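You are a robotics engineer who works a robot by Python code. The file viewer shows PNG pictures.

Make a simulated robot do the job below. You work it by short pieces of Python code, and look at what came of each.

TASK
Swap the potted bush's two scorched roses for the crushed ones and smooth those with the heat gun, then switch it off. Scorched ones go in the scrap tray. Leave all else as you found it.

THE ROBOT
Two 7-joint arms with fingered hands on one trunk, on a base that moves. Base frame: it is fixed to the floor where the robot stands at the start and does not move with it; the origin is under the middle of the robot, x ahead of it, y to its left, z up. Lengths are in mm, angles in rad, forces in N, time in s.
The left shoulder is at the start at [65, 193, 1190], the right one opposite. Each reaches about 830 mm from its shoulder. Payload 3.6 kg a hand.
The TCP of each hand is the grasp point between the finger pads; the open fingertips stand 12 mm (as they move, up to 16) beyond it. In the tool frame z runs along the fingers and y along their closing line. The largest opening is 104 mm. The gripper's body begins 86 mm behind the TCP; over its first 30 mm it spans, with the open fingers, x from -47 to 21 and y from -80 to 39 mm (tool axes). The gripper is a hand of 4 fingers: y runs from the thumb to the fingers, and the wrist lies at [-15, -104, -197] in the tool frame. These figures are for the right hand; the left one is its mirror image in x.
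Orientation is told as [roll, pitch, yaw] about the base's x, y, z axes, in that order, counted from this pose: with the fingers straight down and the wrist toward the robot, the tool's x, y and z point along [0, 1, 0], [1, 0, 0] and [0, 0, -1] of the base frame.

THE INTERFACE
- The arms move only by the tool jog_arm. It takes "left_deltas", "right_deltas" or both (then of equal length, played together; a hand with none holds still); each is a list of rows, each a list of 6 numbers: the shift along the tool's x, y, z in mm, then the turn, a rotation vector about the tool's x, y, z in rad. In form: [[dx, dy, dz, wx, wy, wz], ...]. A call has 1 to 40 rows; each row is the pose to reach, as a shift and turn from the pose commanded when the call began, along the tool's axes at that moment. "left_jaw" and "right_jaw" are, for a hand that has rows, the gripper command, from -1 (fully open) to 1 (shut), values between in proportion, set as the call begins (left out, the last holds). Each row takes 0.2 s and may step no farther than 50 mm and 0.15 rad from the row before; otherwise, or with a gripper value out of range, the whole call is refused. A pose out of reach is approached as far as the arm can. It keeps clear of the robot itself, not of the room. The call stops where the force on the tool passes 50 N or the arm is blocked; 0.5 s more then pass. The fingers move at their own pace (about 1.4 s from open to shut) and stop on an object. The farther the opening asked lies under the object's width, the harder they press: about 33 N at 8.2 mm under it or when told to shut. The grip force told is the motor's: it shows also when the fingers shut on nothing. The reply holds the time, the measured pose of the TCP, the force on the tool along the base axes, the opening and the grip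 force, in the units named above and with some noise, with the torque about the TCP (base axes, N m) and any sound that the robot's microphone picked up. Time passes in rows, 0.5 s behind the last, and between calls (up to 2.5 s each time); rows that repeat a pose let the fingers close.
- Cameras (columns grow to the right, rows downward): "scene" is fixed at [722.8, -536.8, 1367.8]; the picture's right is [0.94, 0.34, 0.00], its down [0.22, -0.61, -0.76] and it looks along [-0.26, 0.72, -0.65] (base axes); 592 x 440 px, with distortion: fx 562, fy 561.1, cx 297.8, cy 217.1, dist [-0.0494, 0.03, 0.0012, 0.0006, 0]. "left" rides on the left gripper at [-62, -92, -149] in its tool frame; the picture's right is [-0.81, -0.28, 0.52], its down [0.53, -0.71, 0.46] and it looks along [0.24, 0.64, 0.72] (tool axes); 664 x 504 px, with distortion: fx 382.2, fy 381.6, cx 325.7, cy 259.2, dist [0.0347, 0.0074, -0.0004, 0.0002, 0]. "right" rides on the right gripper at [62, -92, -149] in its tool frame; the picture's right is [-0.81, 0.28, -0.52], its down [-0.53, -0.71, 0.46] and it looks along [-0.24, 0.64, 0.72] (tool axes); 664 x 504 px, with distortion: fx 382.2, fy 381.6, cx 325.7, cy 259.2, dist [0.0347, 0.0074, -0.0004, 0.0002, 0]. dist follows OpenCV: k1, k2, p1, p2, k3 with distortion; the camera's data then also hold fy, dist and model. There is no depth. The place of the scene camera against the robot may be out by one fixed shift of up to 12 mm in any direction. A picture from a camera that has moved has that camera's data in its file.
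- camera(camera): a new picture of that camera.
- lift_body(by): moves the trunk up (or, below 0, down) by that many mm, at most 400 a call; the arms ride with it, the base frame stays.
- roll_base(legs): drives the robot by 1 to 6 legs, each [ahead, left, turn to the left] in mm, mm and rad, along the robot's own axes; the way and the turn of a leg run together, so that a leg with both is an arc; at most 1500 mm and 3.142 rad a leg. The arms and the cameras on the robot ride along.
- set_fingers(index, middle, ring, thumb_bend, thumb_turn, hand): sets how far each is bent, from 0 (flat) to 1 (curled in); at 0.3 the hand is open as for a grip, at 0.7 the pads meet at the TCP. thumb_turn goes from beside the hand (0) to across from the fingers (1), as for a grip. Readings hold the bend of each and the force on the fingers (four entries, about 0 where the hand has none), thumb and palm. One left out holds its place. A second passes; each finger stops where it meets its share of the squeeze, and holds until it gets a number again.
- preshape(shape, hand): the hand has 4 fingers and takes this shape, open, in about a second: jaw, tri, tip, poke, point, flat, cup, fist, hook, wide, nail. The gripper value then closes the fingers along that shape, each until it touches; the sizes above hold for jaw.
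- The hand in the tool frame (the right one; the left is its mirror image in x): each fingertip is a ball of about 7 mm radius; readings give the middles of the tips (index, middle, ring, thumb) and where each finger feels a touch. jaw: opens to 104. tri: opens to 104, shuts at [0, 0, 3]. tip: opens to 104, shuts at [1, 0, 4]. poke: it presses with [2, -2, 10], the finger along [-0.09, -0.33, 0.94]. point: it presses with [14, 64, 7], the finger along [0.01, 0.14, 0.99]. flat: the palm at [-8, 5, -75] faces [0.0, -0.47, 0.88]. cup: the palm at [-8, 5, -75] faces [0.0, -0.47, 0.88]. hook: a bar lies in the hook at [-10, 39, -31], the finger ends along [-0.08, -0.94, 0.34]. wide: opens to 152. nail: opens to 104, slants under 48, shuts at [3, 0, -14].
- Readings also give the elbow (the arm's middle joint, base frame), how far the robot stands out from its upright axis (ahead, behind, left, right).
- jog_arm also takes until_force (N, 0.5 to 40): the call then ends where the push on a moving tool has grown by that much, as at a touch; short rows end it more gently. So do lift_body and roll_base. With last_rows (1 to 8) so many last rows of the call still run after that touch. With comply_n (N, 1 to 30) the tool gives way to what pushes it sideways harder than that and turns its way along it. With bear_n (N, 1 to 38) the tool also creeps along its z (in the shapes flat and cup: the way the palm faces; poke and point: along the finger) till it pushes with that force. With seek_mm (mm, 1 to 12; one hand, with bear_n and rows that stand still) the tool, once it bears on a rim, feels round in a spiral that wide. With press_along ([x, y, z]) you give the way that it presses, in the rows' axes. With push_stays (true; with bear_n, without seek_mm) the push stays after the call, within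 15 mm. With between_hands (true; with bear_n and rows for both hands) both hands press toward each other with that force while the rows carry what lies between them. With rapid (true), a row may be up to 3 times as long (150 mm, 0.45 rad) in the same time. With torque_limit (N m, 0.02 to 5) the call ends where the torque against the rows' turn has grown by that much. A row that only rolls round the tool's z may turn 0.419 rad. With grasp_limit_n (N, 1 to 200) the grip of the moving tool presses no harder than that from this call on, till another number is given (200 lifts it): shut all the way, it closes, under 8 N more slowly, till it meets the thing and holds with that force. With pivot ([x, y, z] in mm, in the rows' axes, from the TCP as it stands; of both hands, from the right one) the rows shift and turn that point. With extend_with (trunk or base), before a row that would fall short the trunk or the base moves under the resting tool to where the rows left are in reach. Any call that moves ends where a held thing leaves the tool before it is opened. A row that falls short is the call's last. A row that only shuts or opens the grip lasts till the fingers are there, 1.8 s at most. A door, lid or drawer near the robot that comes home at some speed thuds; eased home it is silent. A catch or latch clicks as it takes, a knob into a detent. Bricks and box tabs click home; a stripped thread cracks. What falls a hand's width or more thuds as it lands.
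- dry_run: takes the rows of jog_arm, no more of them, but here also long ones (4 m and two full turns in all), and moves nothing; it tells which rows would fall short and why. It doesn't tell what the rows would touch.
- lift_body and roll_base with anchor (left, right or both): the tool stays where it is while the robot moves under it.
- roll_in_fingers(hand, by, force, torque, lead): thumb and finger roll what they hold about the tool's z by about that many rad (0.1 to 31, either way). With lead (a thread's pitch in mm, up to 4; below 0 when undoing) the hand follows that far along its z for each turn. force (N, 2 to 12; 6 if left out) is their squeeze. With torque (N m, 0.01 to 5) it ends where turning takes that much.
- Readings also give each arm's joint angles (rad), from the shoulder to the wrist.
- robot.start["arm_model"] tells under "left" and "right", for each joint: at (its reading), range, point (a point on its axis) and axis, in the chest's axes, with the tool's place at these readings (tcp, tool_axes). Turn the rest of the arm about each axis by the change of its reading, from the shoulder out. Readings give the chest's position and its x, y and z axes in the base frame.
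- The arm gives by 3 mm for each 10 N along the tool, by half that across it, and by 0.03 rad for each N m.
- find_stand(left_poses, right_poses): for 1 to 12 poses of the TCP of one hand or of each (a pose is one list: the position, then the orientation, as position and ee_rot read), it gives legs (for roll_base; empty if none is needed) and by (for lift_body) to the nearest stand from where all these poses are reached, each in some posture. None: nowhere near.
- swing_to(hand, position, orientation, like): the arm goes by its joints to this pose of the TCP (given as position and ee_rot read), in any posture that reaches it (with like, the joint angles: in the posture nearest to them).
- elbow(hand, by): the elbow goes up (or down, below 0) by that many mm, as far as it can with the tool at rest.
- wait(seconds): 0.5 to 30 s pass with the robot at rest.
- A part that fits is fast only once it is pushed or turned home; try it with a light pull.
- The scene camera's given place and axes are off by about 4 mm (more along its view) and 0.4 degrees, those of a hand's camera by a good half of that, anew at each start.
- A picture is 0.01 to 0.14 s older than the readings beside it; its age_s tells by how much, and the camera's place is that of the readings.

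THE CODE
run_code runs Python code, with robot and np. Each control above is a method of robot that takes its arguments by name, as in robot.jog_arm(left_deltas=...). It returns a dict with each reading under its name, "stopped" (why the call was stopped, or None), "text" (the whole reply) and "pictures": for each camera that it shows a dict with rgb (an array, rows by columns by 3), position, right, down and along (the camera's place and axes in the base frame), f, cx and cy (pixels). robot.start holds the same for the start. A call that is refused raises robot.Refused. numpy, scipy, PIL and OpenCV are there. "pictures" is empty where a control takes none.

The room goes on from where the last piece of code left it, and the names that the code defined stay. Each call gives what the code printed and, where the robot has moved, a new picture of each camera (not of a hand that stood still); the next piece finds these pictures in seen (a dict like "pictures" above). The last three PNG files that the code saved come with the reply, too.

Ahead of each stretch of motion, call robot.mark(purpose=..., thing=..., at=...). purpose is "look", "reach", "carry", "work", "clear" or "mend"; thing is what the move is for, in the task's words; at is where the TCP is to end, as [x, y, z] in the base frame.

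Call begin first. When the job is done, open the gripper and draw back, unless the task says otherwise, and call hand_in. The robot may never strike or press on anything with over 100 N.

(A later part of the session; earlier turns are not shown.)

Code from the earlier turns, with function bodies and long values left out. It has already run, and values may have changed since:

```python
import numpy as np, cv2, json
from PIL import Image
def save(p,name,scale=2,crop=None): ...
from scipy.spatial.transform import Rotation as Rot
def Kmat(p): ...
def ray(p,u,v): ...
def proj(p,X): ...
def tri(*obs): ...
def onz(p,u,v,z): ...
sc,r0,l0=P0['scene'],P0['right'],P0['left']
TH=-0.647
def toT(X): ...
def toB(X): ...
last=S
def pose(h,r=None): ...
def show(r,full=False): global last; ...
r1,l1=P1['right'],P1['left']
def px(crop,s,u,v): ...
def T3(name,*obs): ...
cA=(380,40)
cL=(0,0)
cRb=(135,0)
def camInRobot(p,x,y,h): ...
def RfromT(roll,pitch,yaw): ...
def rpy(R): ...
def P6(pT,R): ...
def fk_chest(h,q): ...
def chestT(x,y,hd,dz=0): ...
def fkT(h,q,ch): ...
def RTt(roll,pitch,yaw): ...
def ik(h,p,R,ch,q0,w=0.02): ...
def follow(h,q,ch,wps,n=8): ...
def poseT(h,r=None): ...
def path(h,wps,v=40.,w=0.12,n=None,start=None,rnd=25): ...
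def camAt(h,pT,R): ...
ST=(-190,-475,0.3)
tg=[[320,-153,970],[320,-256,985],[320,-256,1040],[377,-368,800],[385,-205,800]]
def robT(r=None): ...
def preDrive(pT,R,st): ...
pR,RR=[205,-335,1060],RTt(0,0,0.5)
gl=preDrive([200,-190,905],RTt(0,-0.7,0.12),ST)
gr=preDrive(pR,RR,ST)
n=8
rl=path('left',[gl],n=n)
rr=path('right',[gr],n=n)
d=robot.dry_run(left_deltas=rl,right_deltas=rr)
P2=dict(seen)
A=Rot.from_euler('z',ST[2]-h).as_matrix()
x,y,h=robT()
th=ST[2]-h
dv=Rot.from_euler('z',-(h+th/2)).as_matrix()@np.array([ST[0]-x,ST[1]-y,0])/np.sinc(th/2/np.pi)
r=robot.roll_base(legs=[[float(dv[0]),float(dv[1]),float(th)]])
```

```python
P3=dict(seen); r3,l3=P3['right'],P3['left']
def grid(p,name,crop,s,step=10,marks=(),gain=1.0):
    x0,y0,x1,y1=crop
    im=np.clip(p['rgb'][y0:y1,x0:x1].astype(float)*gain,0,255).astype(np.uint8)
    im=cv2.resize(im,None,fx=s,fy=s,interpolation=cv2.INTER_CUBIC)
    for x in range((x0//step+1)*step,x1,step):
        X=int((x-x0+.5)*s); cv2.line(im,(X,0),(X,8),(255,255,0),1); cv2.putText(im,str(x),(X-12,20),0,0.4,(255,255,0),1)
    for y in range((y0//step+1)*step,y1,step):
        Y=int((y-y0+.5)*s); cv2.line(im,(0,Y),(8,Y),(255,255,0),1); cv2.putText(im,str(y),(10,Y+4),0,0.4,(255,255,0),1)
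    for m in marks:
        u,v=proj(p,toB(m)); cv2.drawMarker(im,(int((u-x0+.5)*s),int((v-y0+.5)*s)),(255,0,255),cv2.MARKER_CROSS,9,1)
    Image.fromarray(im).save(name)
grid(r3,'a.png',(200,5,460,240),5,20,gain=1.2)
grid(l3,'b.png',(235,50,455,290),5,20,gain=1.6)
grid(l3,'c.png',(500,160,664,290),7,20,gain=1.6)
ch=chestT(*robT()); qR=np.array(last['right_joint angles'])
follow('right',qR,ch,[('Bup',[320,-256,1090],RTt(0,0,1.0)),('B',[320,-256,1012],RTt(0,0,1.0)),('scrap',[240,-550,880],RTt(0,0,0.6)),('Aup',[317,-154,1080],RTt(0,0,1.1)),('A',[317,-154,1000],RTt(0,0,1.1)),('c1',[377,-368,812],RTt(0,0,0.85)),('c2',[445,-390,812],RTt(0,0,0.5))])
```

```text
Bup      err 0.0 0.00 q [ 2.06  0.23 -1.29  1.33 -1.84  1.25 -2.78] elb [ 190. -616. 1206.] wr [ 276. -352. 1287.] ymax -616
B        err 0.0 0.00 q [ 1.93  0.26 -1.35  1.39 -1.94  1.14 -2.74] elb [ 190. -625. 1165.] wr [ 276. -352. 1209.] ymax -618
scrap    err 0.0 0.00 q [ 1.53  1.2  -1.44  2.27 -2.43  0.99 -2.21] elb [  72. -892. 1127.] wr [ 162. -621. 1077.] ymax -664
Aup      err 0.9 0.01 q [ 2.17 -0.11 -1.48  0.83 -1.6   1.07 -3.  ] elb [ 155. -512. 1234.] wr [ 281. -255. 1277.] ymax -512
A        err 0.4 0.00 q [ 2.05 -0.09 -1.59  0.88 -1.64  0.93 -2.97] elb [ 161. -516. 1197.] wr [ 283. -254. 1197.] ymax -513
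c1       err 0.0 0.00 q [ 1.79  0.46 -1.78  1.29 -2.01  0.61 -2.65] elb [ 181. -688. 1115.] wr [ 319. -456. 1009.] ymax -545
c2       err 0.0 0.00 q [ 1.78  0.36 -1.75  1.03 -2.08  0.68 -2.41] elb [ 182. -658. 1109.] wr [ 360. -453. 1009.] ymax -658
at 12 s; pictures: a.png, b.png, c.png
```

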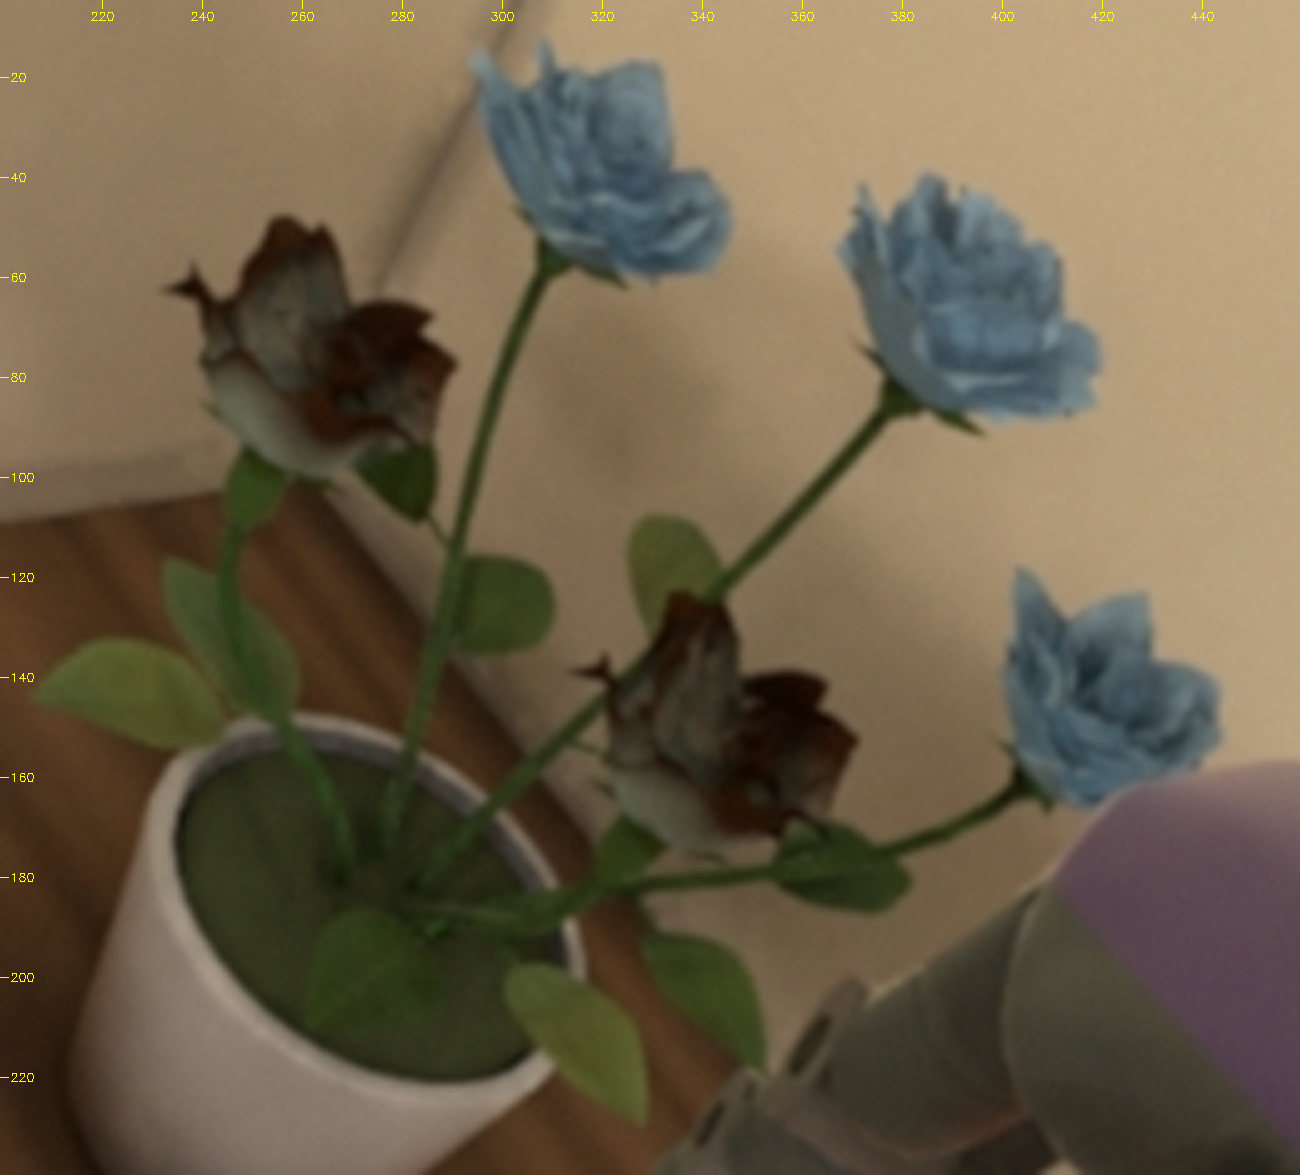

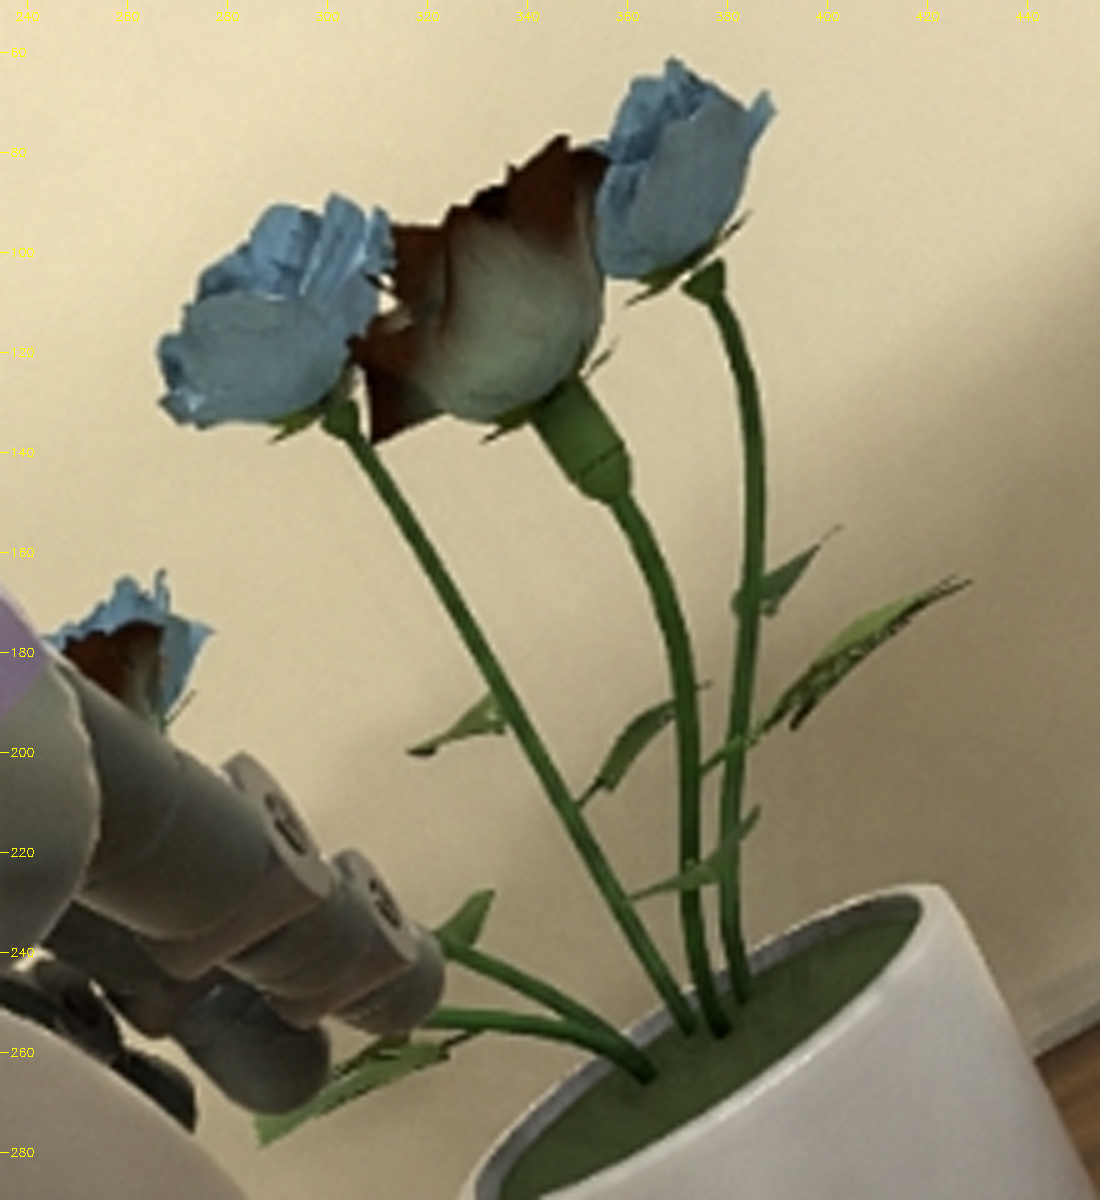

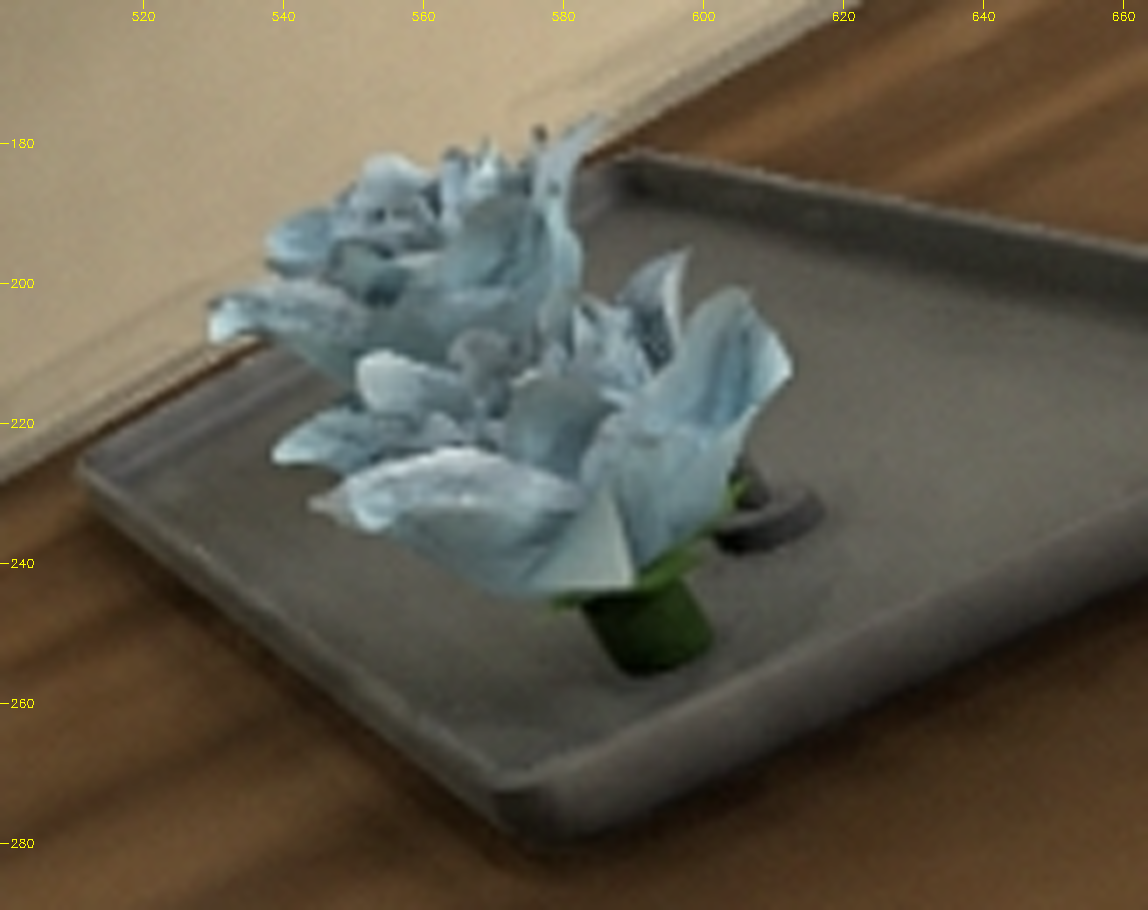

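```python
cr=(200,5); cl=(235,50); cc=(500,160)
Bs=T3('B collar bottom',(r3,*px(cr,5,600,885)),(l3,*px(cl,5,620,497)),(l1,*px(cL,5,675,150)))
T3('B collar bottom 2',(r3,*px(cr,5,600,885)),(l3,*px(cl,5,620,497)))
T3('B bloom base',(r3,*px(cr,5,650,825)),(l3,*px(cl,5,555,398)))
As=T3('A collar bottom',(r3,*px(cr,5,238,528)),(l1,*px(cL,5,436,506)),(r0,*px(cA,5,243,355)))
T3('A collar bottom',(r3,*px(cr,5,238,528)),(l1,*px(cL,5,436,506)))
T3('B spike',(r3,*px(cr,5,572,672)),(l3,*px(cl,5,372,442)))
T3('blue2 base',(r3,*px(cr,5,897,402)),(l3,*px(cl,5,342,420)))
T3('blue3 base',(r3,*px(cr,5,1025,780)),(l3,*px(cl,5,707,285)))
T3('blue2',(r3,*px(cr,5,975,310)),(l3,*px(cl,5,275,320)))
T3('blue3',(r3,*px(cr,5,1100,705)),(l3,*px(cl,5,675,175)))
T3('blue1',(r3,*px(cr,5,600,185)),(l1,*px(cL,5,185,215)),(r0,*px(cA,5,495,160)))
T3('soil B',(r3,*px(cr,5,432,930)),(l3,*px(cl,5,722,1033)))
T3('soil A',(r3,*px(cr,5,345,880)),(l3,*px(cl,5,648,1080)))
T3('c1 base',(r1,*px(cRb,8,272,293)),(l3,*px(cc,7,662,645)))
T3('tray FL',(r3,291.5,316),(l3,*px(cc,7,505,785)),(r1,*px(cRb,8,62,205)))
T3('c1 bloom',(r3,328,314),(l3,*px(cc,7,570,440)),(r1,*px(cRb,8,310,130)))
T3('c2 bloom',(r3,366,294),(l3,*px(cc,7,450,270)),(r1,*px(cRb,8,605,75)))
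grid(r3,'a.png',(280,265,400,375),8,20,gain=1.2)
grid(P2['right'],'b.png',(295,100,395,195),9,20,gain=1.2)
```

```text
B collar bottom [ 332.1 -253.2  975.2] [1.2, 1.8, 2.8]
B collar bottom 2 [ 332.4 -252.3  973.6] [0.1, 0.1]
B bloom base [ 331.5 -252.5  992.6] [0.0, 0.0]
A collar bottom [ 325.1 -151.2  962.4] [0.3, 1.5, 1.6]
A collar bottom [ 324.3 -152.6  962.9] [0.6, 0.6]
B spike [ 325.7 -224.8 1004.3] [0.3, 0.3]
blue2 base [ 439.2 -200.1 1028.4] [0.3, 0.3]
blue3 base [ 430.4 -279.5 1002.6] [0.8, 0.8]
blue2 [ 437.3 -201.3 1053.4] [0.9, 0.9]
blue3 [ 431.1 -282.3 1024.8] [4.2, 4.2]
blue1 [ 415.1 -128.8 1017.9] [0.9, 2.2, 3.0]
soil B [ 388.1 -205.7  874.7] [2.4, 2.4]
soil A [ 370.7 -189.3  878.5] [0.2, 0.2]
c1 base [ 376.6 -368.4  779.2] [0.1, 0.1]
tray FL [ 345.1 -339.9  786.8] [3.4, 0.4, 3.0]
c1 bloom [ 374.1 -367.9  812. ] [3.6, 3.3, 2.7]
c2 bloom [ 457.2 -383.9  810.4] [7.0, 3.9, 4.2]
at 12 s; pictures: a.png, b.png
```

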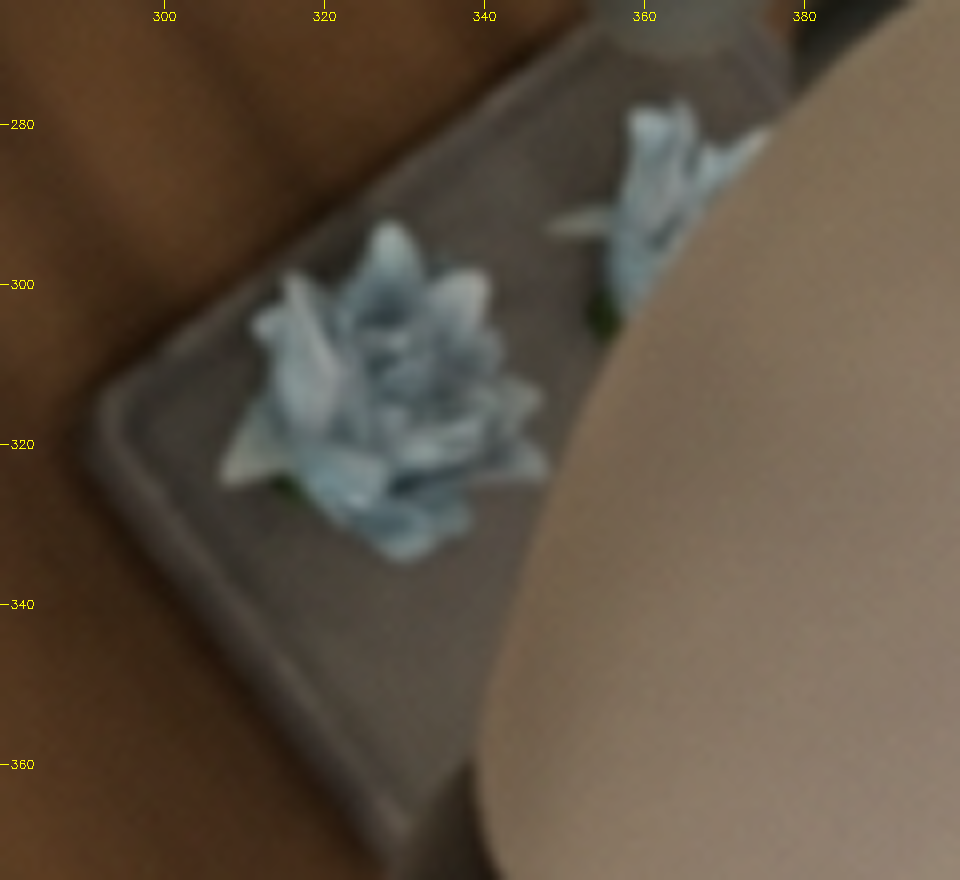

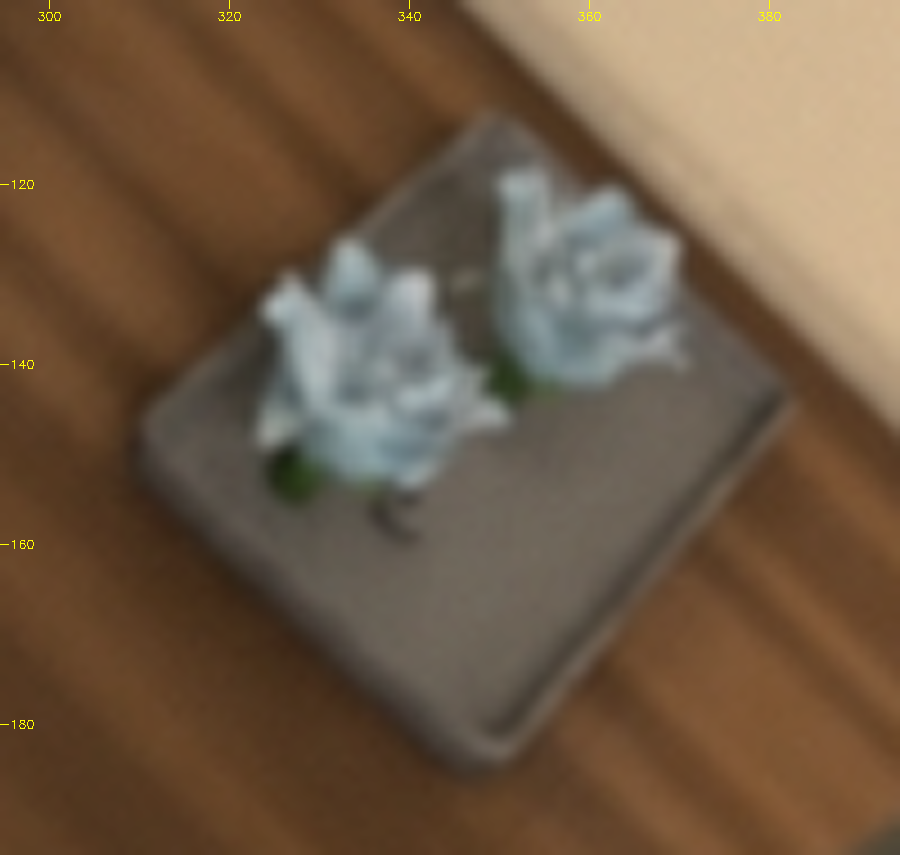

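```python
B=np.array([332.0,-252.4]); A_=np.array([324.5,-152.2])
robot.mark(purpose='reach',thing='scorched rose (right one)',at=list(toB([*B,1010])))
r=robot.preshape(shape='tri',hand='right'); show(r); print(r['right_fingertips'],r['right_bend'])
tg=[[*A_,969],[*B,980],[*B,1040],[377,-368,800],[385,-205,800],[*A_,1020]]
for pp,pi,ya in [([195,-175,905],-0.62,0.15),([200,-180,905],-0.62,0.2),([200,-175,905],-0.65,0.2)]:
    R=RTt(0,pi,ya); print(pp,pi,ya,proj(camAt('left',pp,R),[toB(t) for t in tg]).round(0).tolist())
    follow('left',np.array(last['left_joint angles']),ch,[('park',pp,R)])
```

```text
t 12.9 stopped None
left T [ 163.3 -211.1  904.6] rot [ 0.003 -0.705  0.086] F_T [-0.1 -0.5  0.3] open 103.7 grip 0.1 elb [-320. -172.  914.]
right T [ 163.3 -356.8 1061.2] rot [ 0.001 -0.003  0.462] F_T [-0.6  0.7  0. ] open 102.1 grip 0.1 elb [ 193. -676. 1207.]
[[9.5, 58.1, 3.2], [-9.4, 59.7, 4.4], [-25.2, -6.7, -49.2], [-0.2, -59.5, 2.3]] [0.31, 0.3, 0.91, 0.3, 0.97]
[195, -175, 905] -0.62 0.15 [[289.0, 188.0], [394.0, 90.0], [343.0, 5.0], [661.0, 197.0], [456.0, 289.0], [247.0, 131.0]]
park     err 0.0 0.00 q [ 0.29  0.49 -0.15  2.3   0.01 -0.8   0.46] elb [-275. -147.  911.] wr [  -5. -190. 1005.] ymax -147
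[200, -180, 905] -0.62 0.2 [[289.0, 188.0], [396.0, 88.0], [343.0, 0.0], [680.0, 199.0], [461.0, 291.0], [247.0, 130.0]]
park     err 0.0 0.00 q [ 0.31  0.41 -0.17  2.3  -0.07 -0.85  0.45] elb [-266. -170.  900.] wr [   1. -205. 1005.] ymax -170
[200, -175, 905] -0.65 0.2 [[297.0, 188.0], [405.0, 88.0], [353.0, 2.0], [695.0, 201.0], [470.0, 294.0], [256.0, 130.0]]
park     err 0.0 0.00 q [ 0.29  0.41 -0.15  2.29 -0.08 -0.79  0.46] elb [-272. -170.  901.] wr [  -1. -201.  999.] ymax -170
at 13 s; pictures: scene
```

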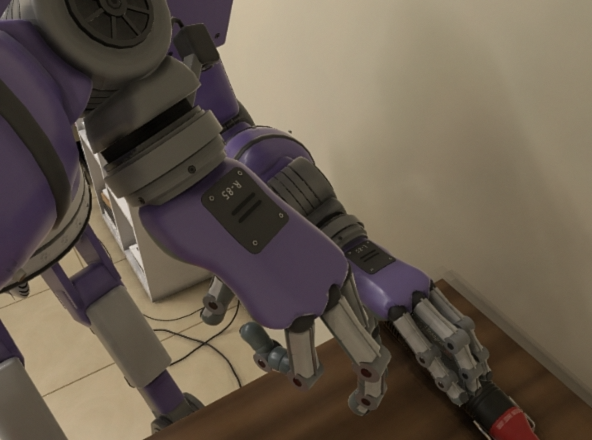

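```python
def go(left=None,right=None,n=None,v=40.,w=0.12,check=True,**kw):
    rows={}
    for h,wp in(('left',left),('right',right)):
        if wp: rows[h]=path(h,wp,v=v,w=w,n=n)
    N=max(len(x) for x in rows.values())
    a={}
    for h,wp in(('left',left),('right',right)):
        if wp: a[h+'_deltas']=path(h,wp,v=v,w=w,n=N)
    if check:
        d=robot.dry_run(**a)
        if 'every row is in reach' not in d['text']: print('NOT RUN:',d['text']); return None
    r=robot.jog_arm(**a,**kw); show(r); return r
RB=RTt(0,0,1.0)
robot.mark(purpose='reach',thing='scorched rose (right one)',at=list(toB([*B,1010])))
r=go(right=[([290,-280,1078],RTt(0,0,0.9)),([*B,1058],RB)],left=[([198,-178,905],RTt(0,-0.62,0.15))],right_jaw=-0.35)
print(r['right_fingertips'],r['right_joint angles'])
```

```text
t 14.8 stopped None
left T [ 198.1 -178.7  906.5] rot [-0.003 -0.619  0.146] F_T [-1.1 -0.1 -0.2] open 103.7 grip 0.1 elb [-272. -150.  913.]
right T [ 330.8 -250.6 1058.3] rot [-0.001 -0.003  1.002] F_T [ 0.4  0.4 -0.1] open 71.0 grip 0.2 elb [ 191. -613. 1193.]
[[9.5, 42.0, 4.2], [-9.0, 41.8, 3.7], [-25.3, -7.0, -54.4], [-0.4, -43.1, 2.8]] [2.012, 0.225, -1.326, 1.293, -1.859, 1.183, -2.806]
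at 15 s; pictures: scene, right, left
```

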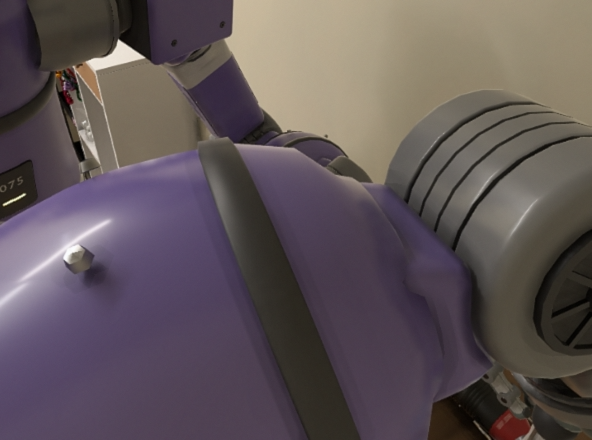

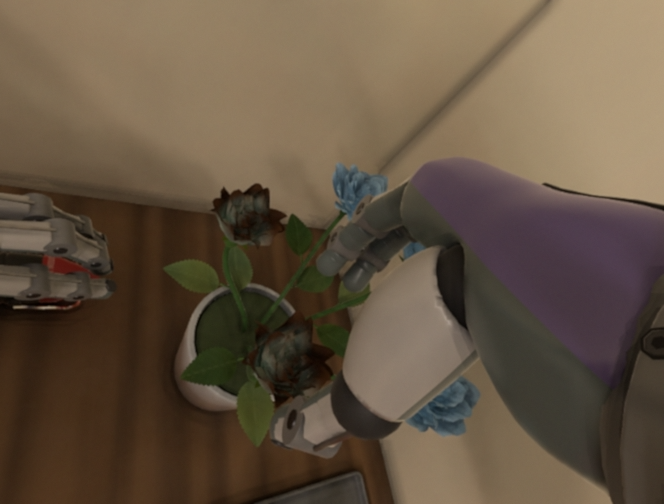

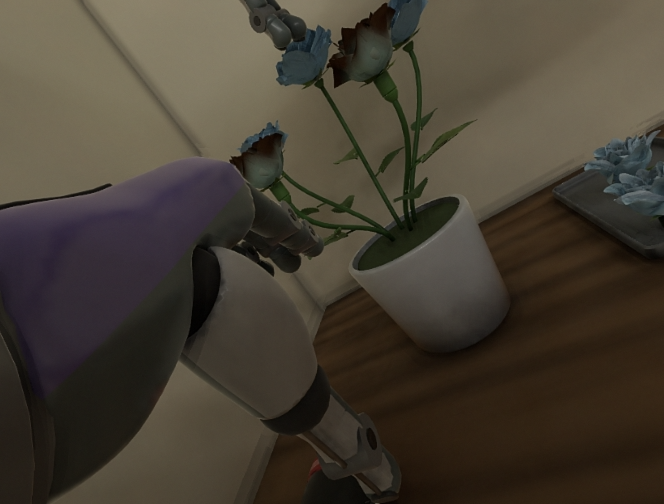

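```python
P4=dict(seen); r4,l4=P4['right'],P4['left']
def tipsT(h,r=None):
    r=r or last; p,R=poseT(h,r); return [p+R@np.array(t) for t in r[h+'_fingertips']]
mk=[[*B,z] for z in(973.6,980,992.6,1008,1025)]+[[*A_,z] for z in(962.5,969,981.5,997,1014)]+tipsT('right')
grid(r4,'a.png',(190,170,400,460),4,20,mk,gain=1.4)
grid(l4,'b.png',(220,0,440,220),5,20,mk,gain=1.7)
```

```text
at 15 s; pictures: a.png, b.png
```

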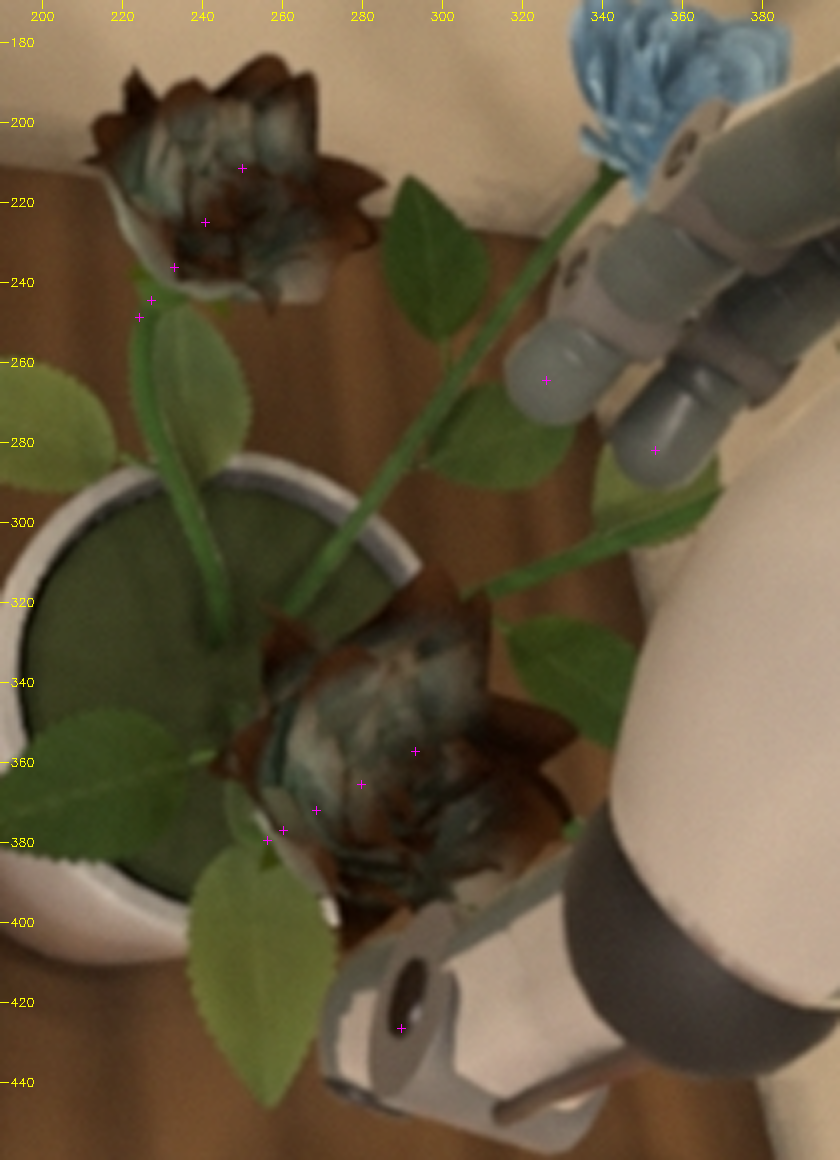

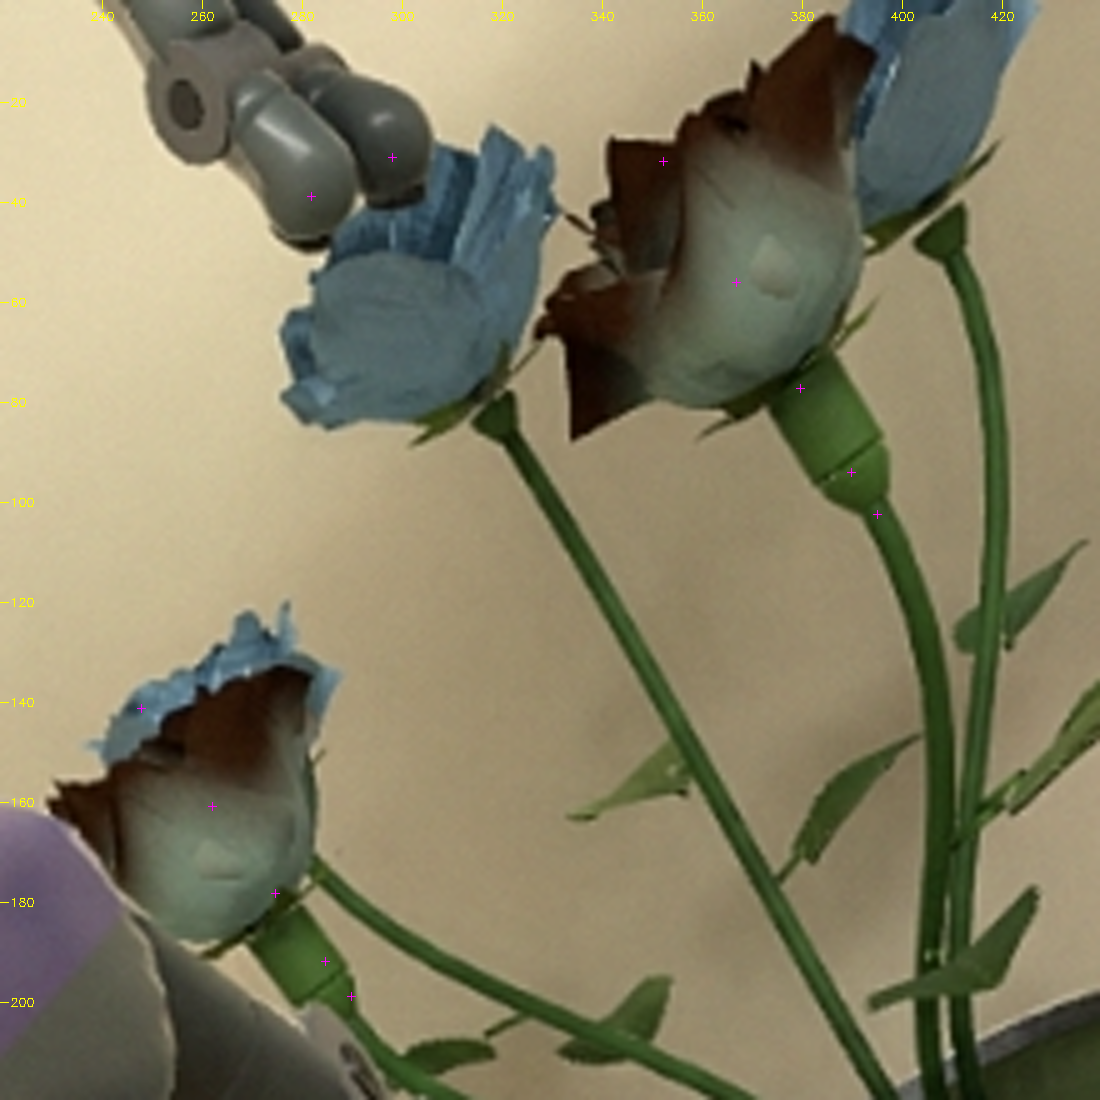

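```python
c4=(220,0)
T3('A collar bottom',(r3,*px(cr,5,238,528)),(l4,*px(c4,5,345,1015)))
T3('A collar bottom',(r3,*px(cr,5,238,528)),(l4,*px(c4,5,345,1015)),(r4,*px((190,170),4,143,315)))
T3('B collar bottom',(r3,*px(cr,5,600,885)),(l4,*px(c4,5,874,505)))
T3('B spike',(r3,*px(cr,5,572,672)),(l4,*px(c4,5,572,438)),(r4,*px((190,170),4,212,768)))
T3('B spike',(l4,*px(c4,5,572,438)),(r4,*px((190,170),4,212,768)))
robot.mark(purpose='reach',thing='scorched rose (right one)',at=list(toB([*B,1009])))
r=go(right=[([*B,1009],RB)],v=15,until_force=3)
r=robot.jog_arm(right_deltas=[[0]*6]*2,right_jaw=1,grasp_limit_n=10); show(r); print(r['right_fingertips'],r['right_finger forces'])
```

```text
A collar bottom [ 327.  -149.2  960.4] [0.7, 0.7]
A collar bottom [ 326.2 -149.8  960.5] [0.6, 1.0, 0.7]
B collar bottom [ 331.  -252.7  974.8] [0.0, 0.0]
B spike [ 313.7 -234.4 1006.1] [7.9, 8.0, 13.2]
B spike [ 311.9 -236.9 1001.9] [10.0, 10.0]
t 17.1 stopped None
left T [ 198.  -178.6  906.4] rot [-0.003 -0.619  0.146] F_T [-0.3 -0.7 -0.3] open 103.7 grip 0.1 elb [-272. -150.  913.]
right T [ 333.4 -253.5 1007.9] rot [-0.001 -0.005  1.   ] F_T [-0.2 -0.6 -0.9] open 71.0 grip 0.0 elb [ 190. -619. 1165.]
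t 19.4 stopped None
left T [ 198.1 -178.6  906.4] rot [-0.003 -0.619  0.146] F_T [-0.9 -0.2  0.7] open 103.7 grip 0.0 elb [-272. -150.  913.]
right T [ 332.5 -251.9 1007.2] rot [-0.001  0.002  0.999] F_T [ 0.2  1.  -0.2] open 38.2 grip 9.7 elb [ 188. -617. 1164.]
[[8.9, 26.4, 3.6], [-9.4, 23.1, 4.6], [-24.4, -7.1, -60.7], [-0.3, -27.4, 2.5]] [4.0, 2.8, 0.1, 0.0, 6.6, 0.1]
at 19 s; pictures: scene, right
```

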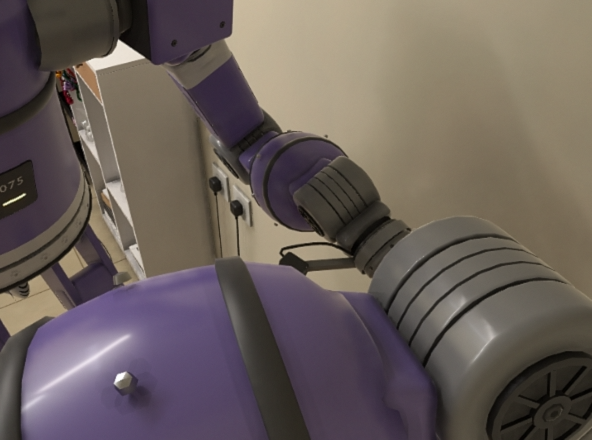

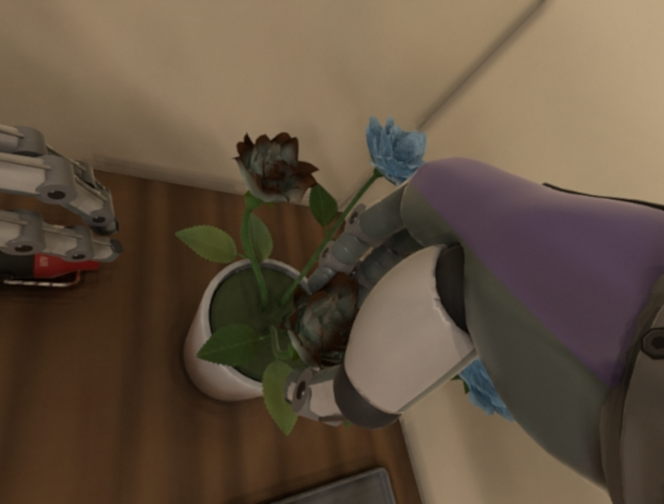

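```python
P5=dict(seen); l5=robot.camera(camera='left')['pictures']['left']; r5=P5['right']; gB=last
robot.mark(purpose='work',thing='scorched rose (right one): pull it off its stem',at=list(toB([*B,1030])))
r=robot.jog_arm(right_deltas=[[0,0,-z,0,0,0] for z in(1.5,3,4.5,6,7.5)],until_force=8); show(r); print(r['right_fingertips'],r['right_finger forces'])
l6=robot.camera(camera='left')['pictures']['left']
grid(l5,'a.png',(280,0,540,370),3,20,tipsT('right',gB),gain=1.7)
grid(l6,'b.png',(280,0,540,370),3,20,tipsT('right'),gain=1.7)
```

```text
t 20.9 stopped None
left T [ 197.9 -178.6  906.3] rot [-0.003 -0.619  0.146] F_T [ 0.5 -0.4 -1. ] open 103.7 grip 0.1 elb [-272. -150.  913.]
right T [ 331.9 -253.5 1016. ] rot [0.    0.002 1.002] F_T [ 1.   0.7 -0.2] open 35.5 grip 10.1 elb [ 188. -616. 1171.]
  >> heard: pop
[[8.6, 24.1, 4.0], [-8.8, 22.2, 2.9], [-25.1, -3.8, -65.9], [-0.1, -25.2, 2.6]] [5.0, 3.7, 0.0, 0.0, 7.4, 0.0]
at 21 s; pictures: scene, right, a.png, b.png
```

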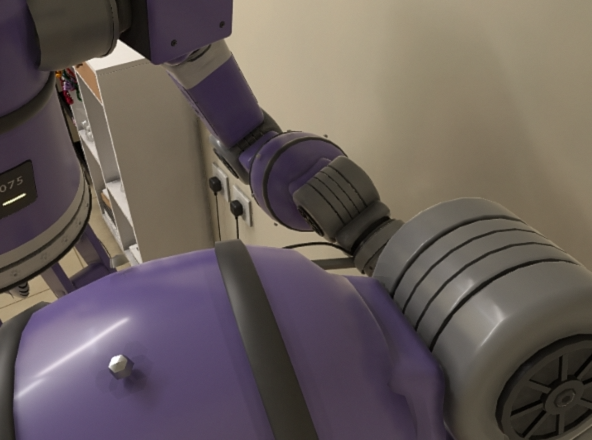

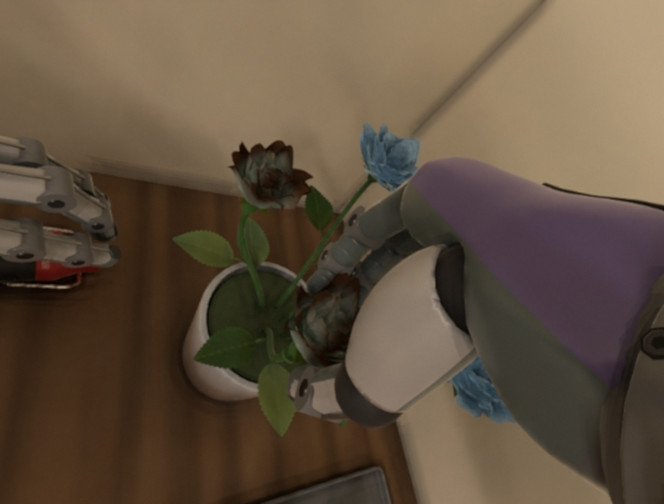

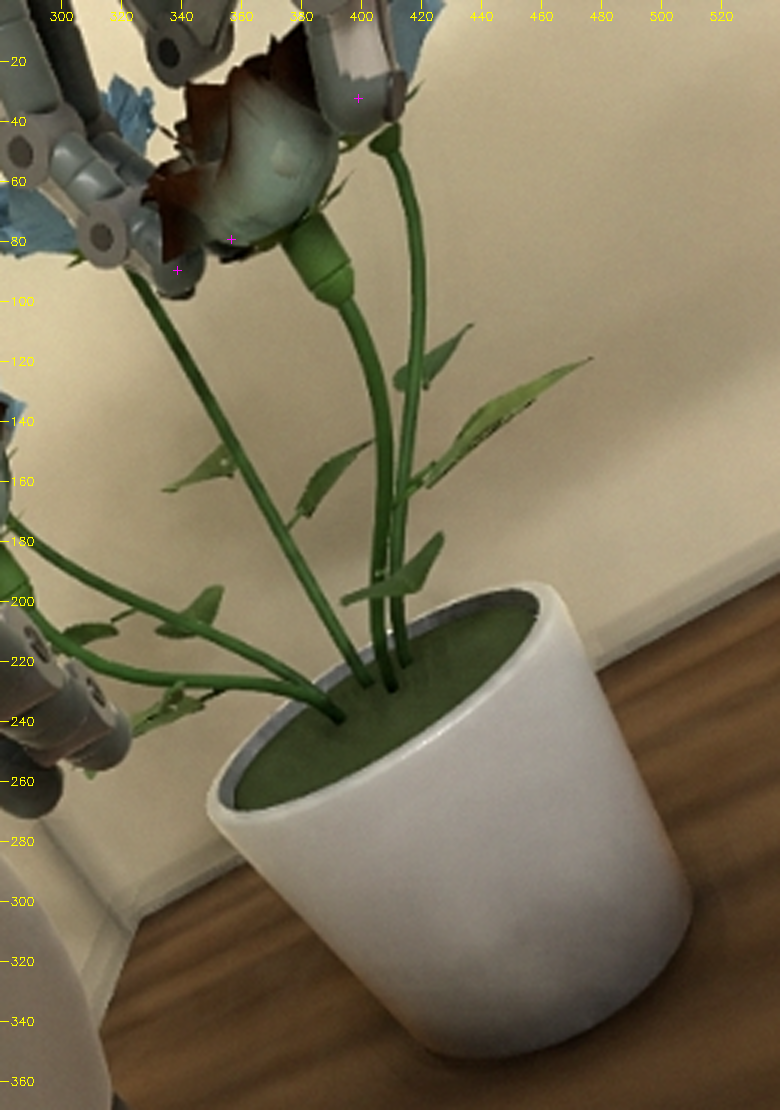

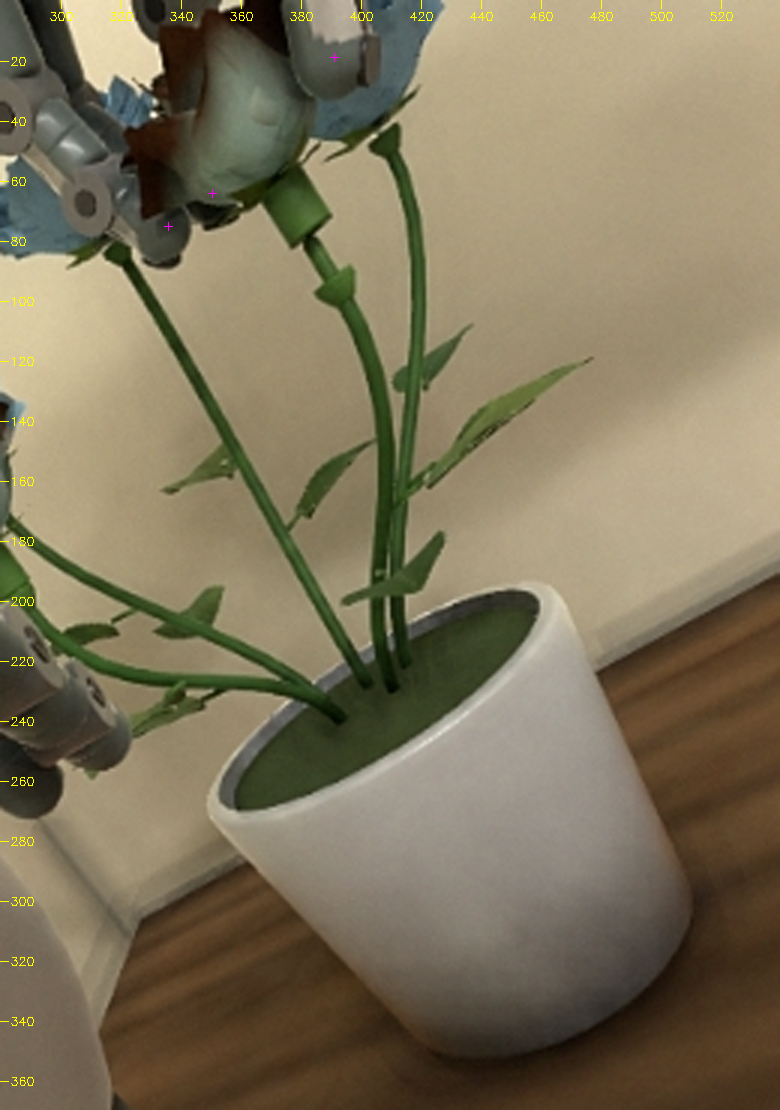

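```python
P6_=dict(seen)
robot.mark(purpose='carry',thing='scorched rose to the scrap tray',at=list(toB([235,-568,826])))
r=go(right=[([331,-254,1042],RB),([285,-380,1020],RTt(0,0,0.75)),([235,-568,905],RTt(0,0,0.2)),([235,-568,826],RTt(0,0,0.15))],v=42)
l7=robot.camera(camera='left')['pictures']['left']
grid(l7,'a.png',(360,55,420,115),14,10,[[*B,980],[*B,990]],gain=1.7)
```

```text
t 24.1 stopped None
left T [ 198.  -178.6  906.5] rot [-0.002 -0.622  0.147] F_T [-0.  -0.3  0.1] open 103.7 grip 0.1 elb [-272. -150.  913.]
right T [ 233.6 -567.3  823.8] rot [0.001 0.003 0.152] F_T [-0.9 -0.4 -0.5] open 35.4 grip 9.9 elb [  81. -872. 1096.]
at 24 s; pictures: scene, right, a.png
```

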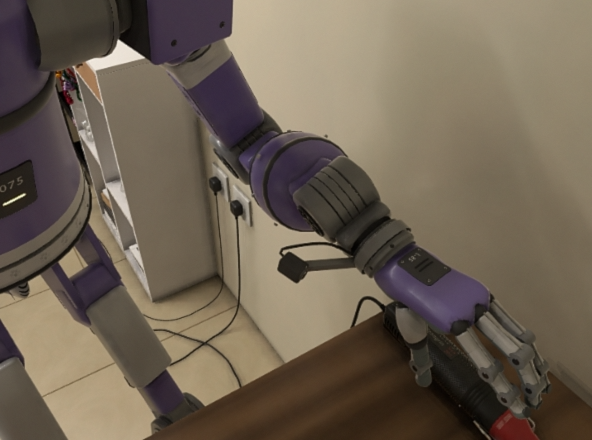

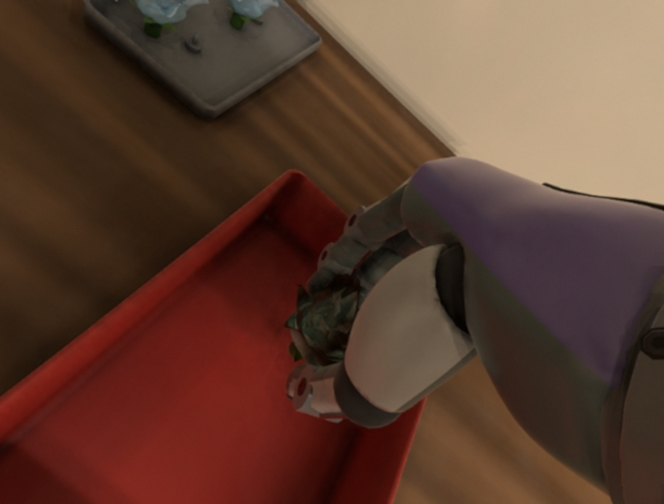

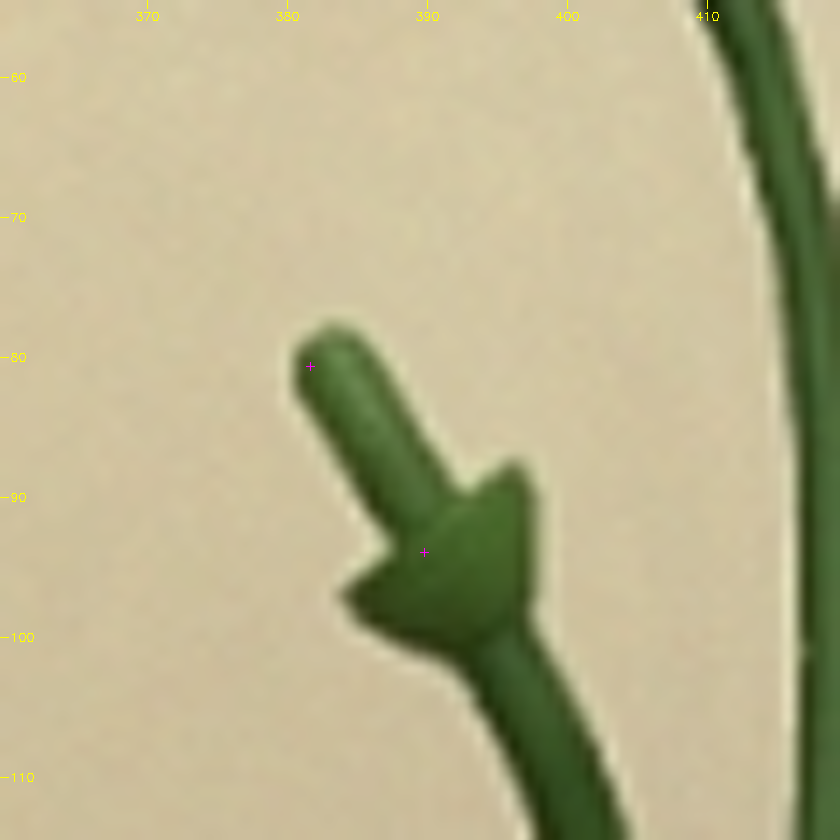

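```python
P7=dict(seen); r7=P7['right']
A_=np.array([326.0,-149.8]); RA=RTt(0,0,1.0)
robot.mark(purpose='clear',thing='scorched rose in the scrap tray',at=list(toB([235,-565,900])))
r=robot.jog_arm(right_deltas=[[0]*6],right_jaw=-0.2); show(r)
robot.mark(purpose='reach',thing='scorched rose (left one)',at=list(toB([*A_,997])))
r=go(right=[([235,-562,915],RTt(0,0,0.2)),([270,-340,1060],RTt(0,0,0.8)),([315,-175,1068],RA),([*A_,1042],RA)],v=44,right_jaw=-0.3)
print(r['right_joint angles'],r['chest position'])
```

```text
t 25.5 stopped None
left T [ 198.  -178.6  906.4] rot [-0.002 -0.62   0.145] F_T [-0.6 -0.7 -0.9] open 103.7 grip 0.1 elb [-272. -150.  913.]
right T [ 233.6 -567.3  824.1] rot [0.001 0.003 0.152] F_T [0.4 0.3 0. ] open 62.7 grip 0.0 elb [  81. -872. 1096.]
t 29.2 stopped None
left T [ 198.  -178.6  906.4] rot [-0.001 -0.621  0.147] F_T [ 0.8 -0.3 -0.4] open 103.7 grip 0.0 elb [-269. -148.  909.]
right T [ 327.6 -151.3 1044.3] rot [0.001 0.001 0.999] F_T [-0.2 -0.  -0.4] open 68.8 grip 0.1 elb [ 154. -501. 1210.]
[2.08, -0.147, -1.443, 0.787, -1.758, 1.061, -2.913] [296.2, -209.4, 1198.3]
at 29 s; pictures: scene, right
```

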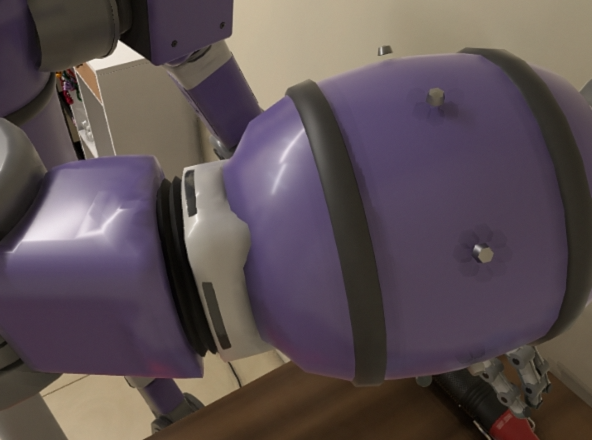

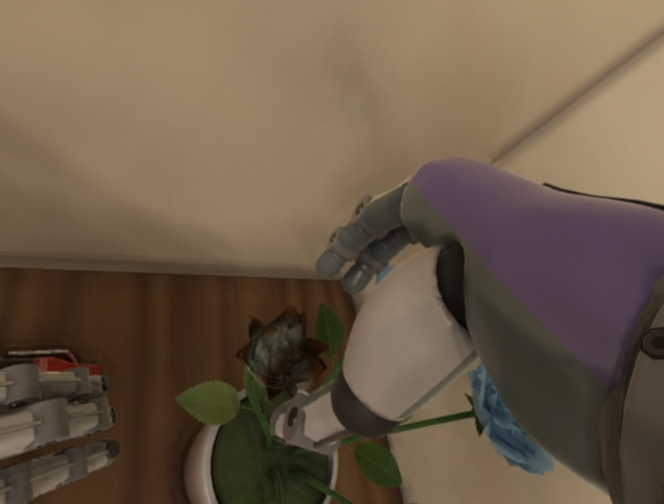

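```python
P8=dict(seen); r8=P8['right']; l8=robot.camera(camera='left')['pictures']['left']
mk=[[*A_,z] for z in(960.5,967,979.5,995,1012)]+tipsT('right')
grid(r8,'a.png',(200,230,400,460),4,20,mk,gain=1.4)
grid(l8,'b.png',(150,30,420,230),4,20,mk,gain=1.7)
# bare peg B from the scrap-side pictures
print(proj(r7,toB([*B,990])),proj(r8,toB([*B,990])))
```

```text
[-1337.536 -4062.037] [314.473 582.522]
at 29 s; pictures: a.png, b.png
```

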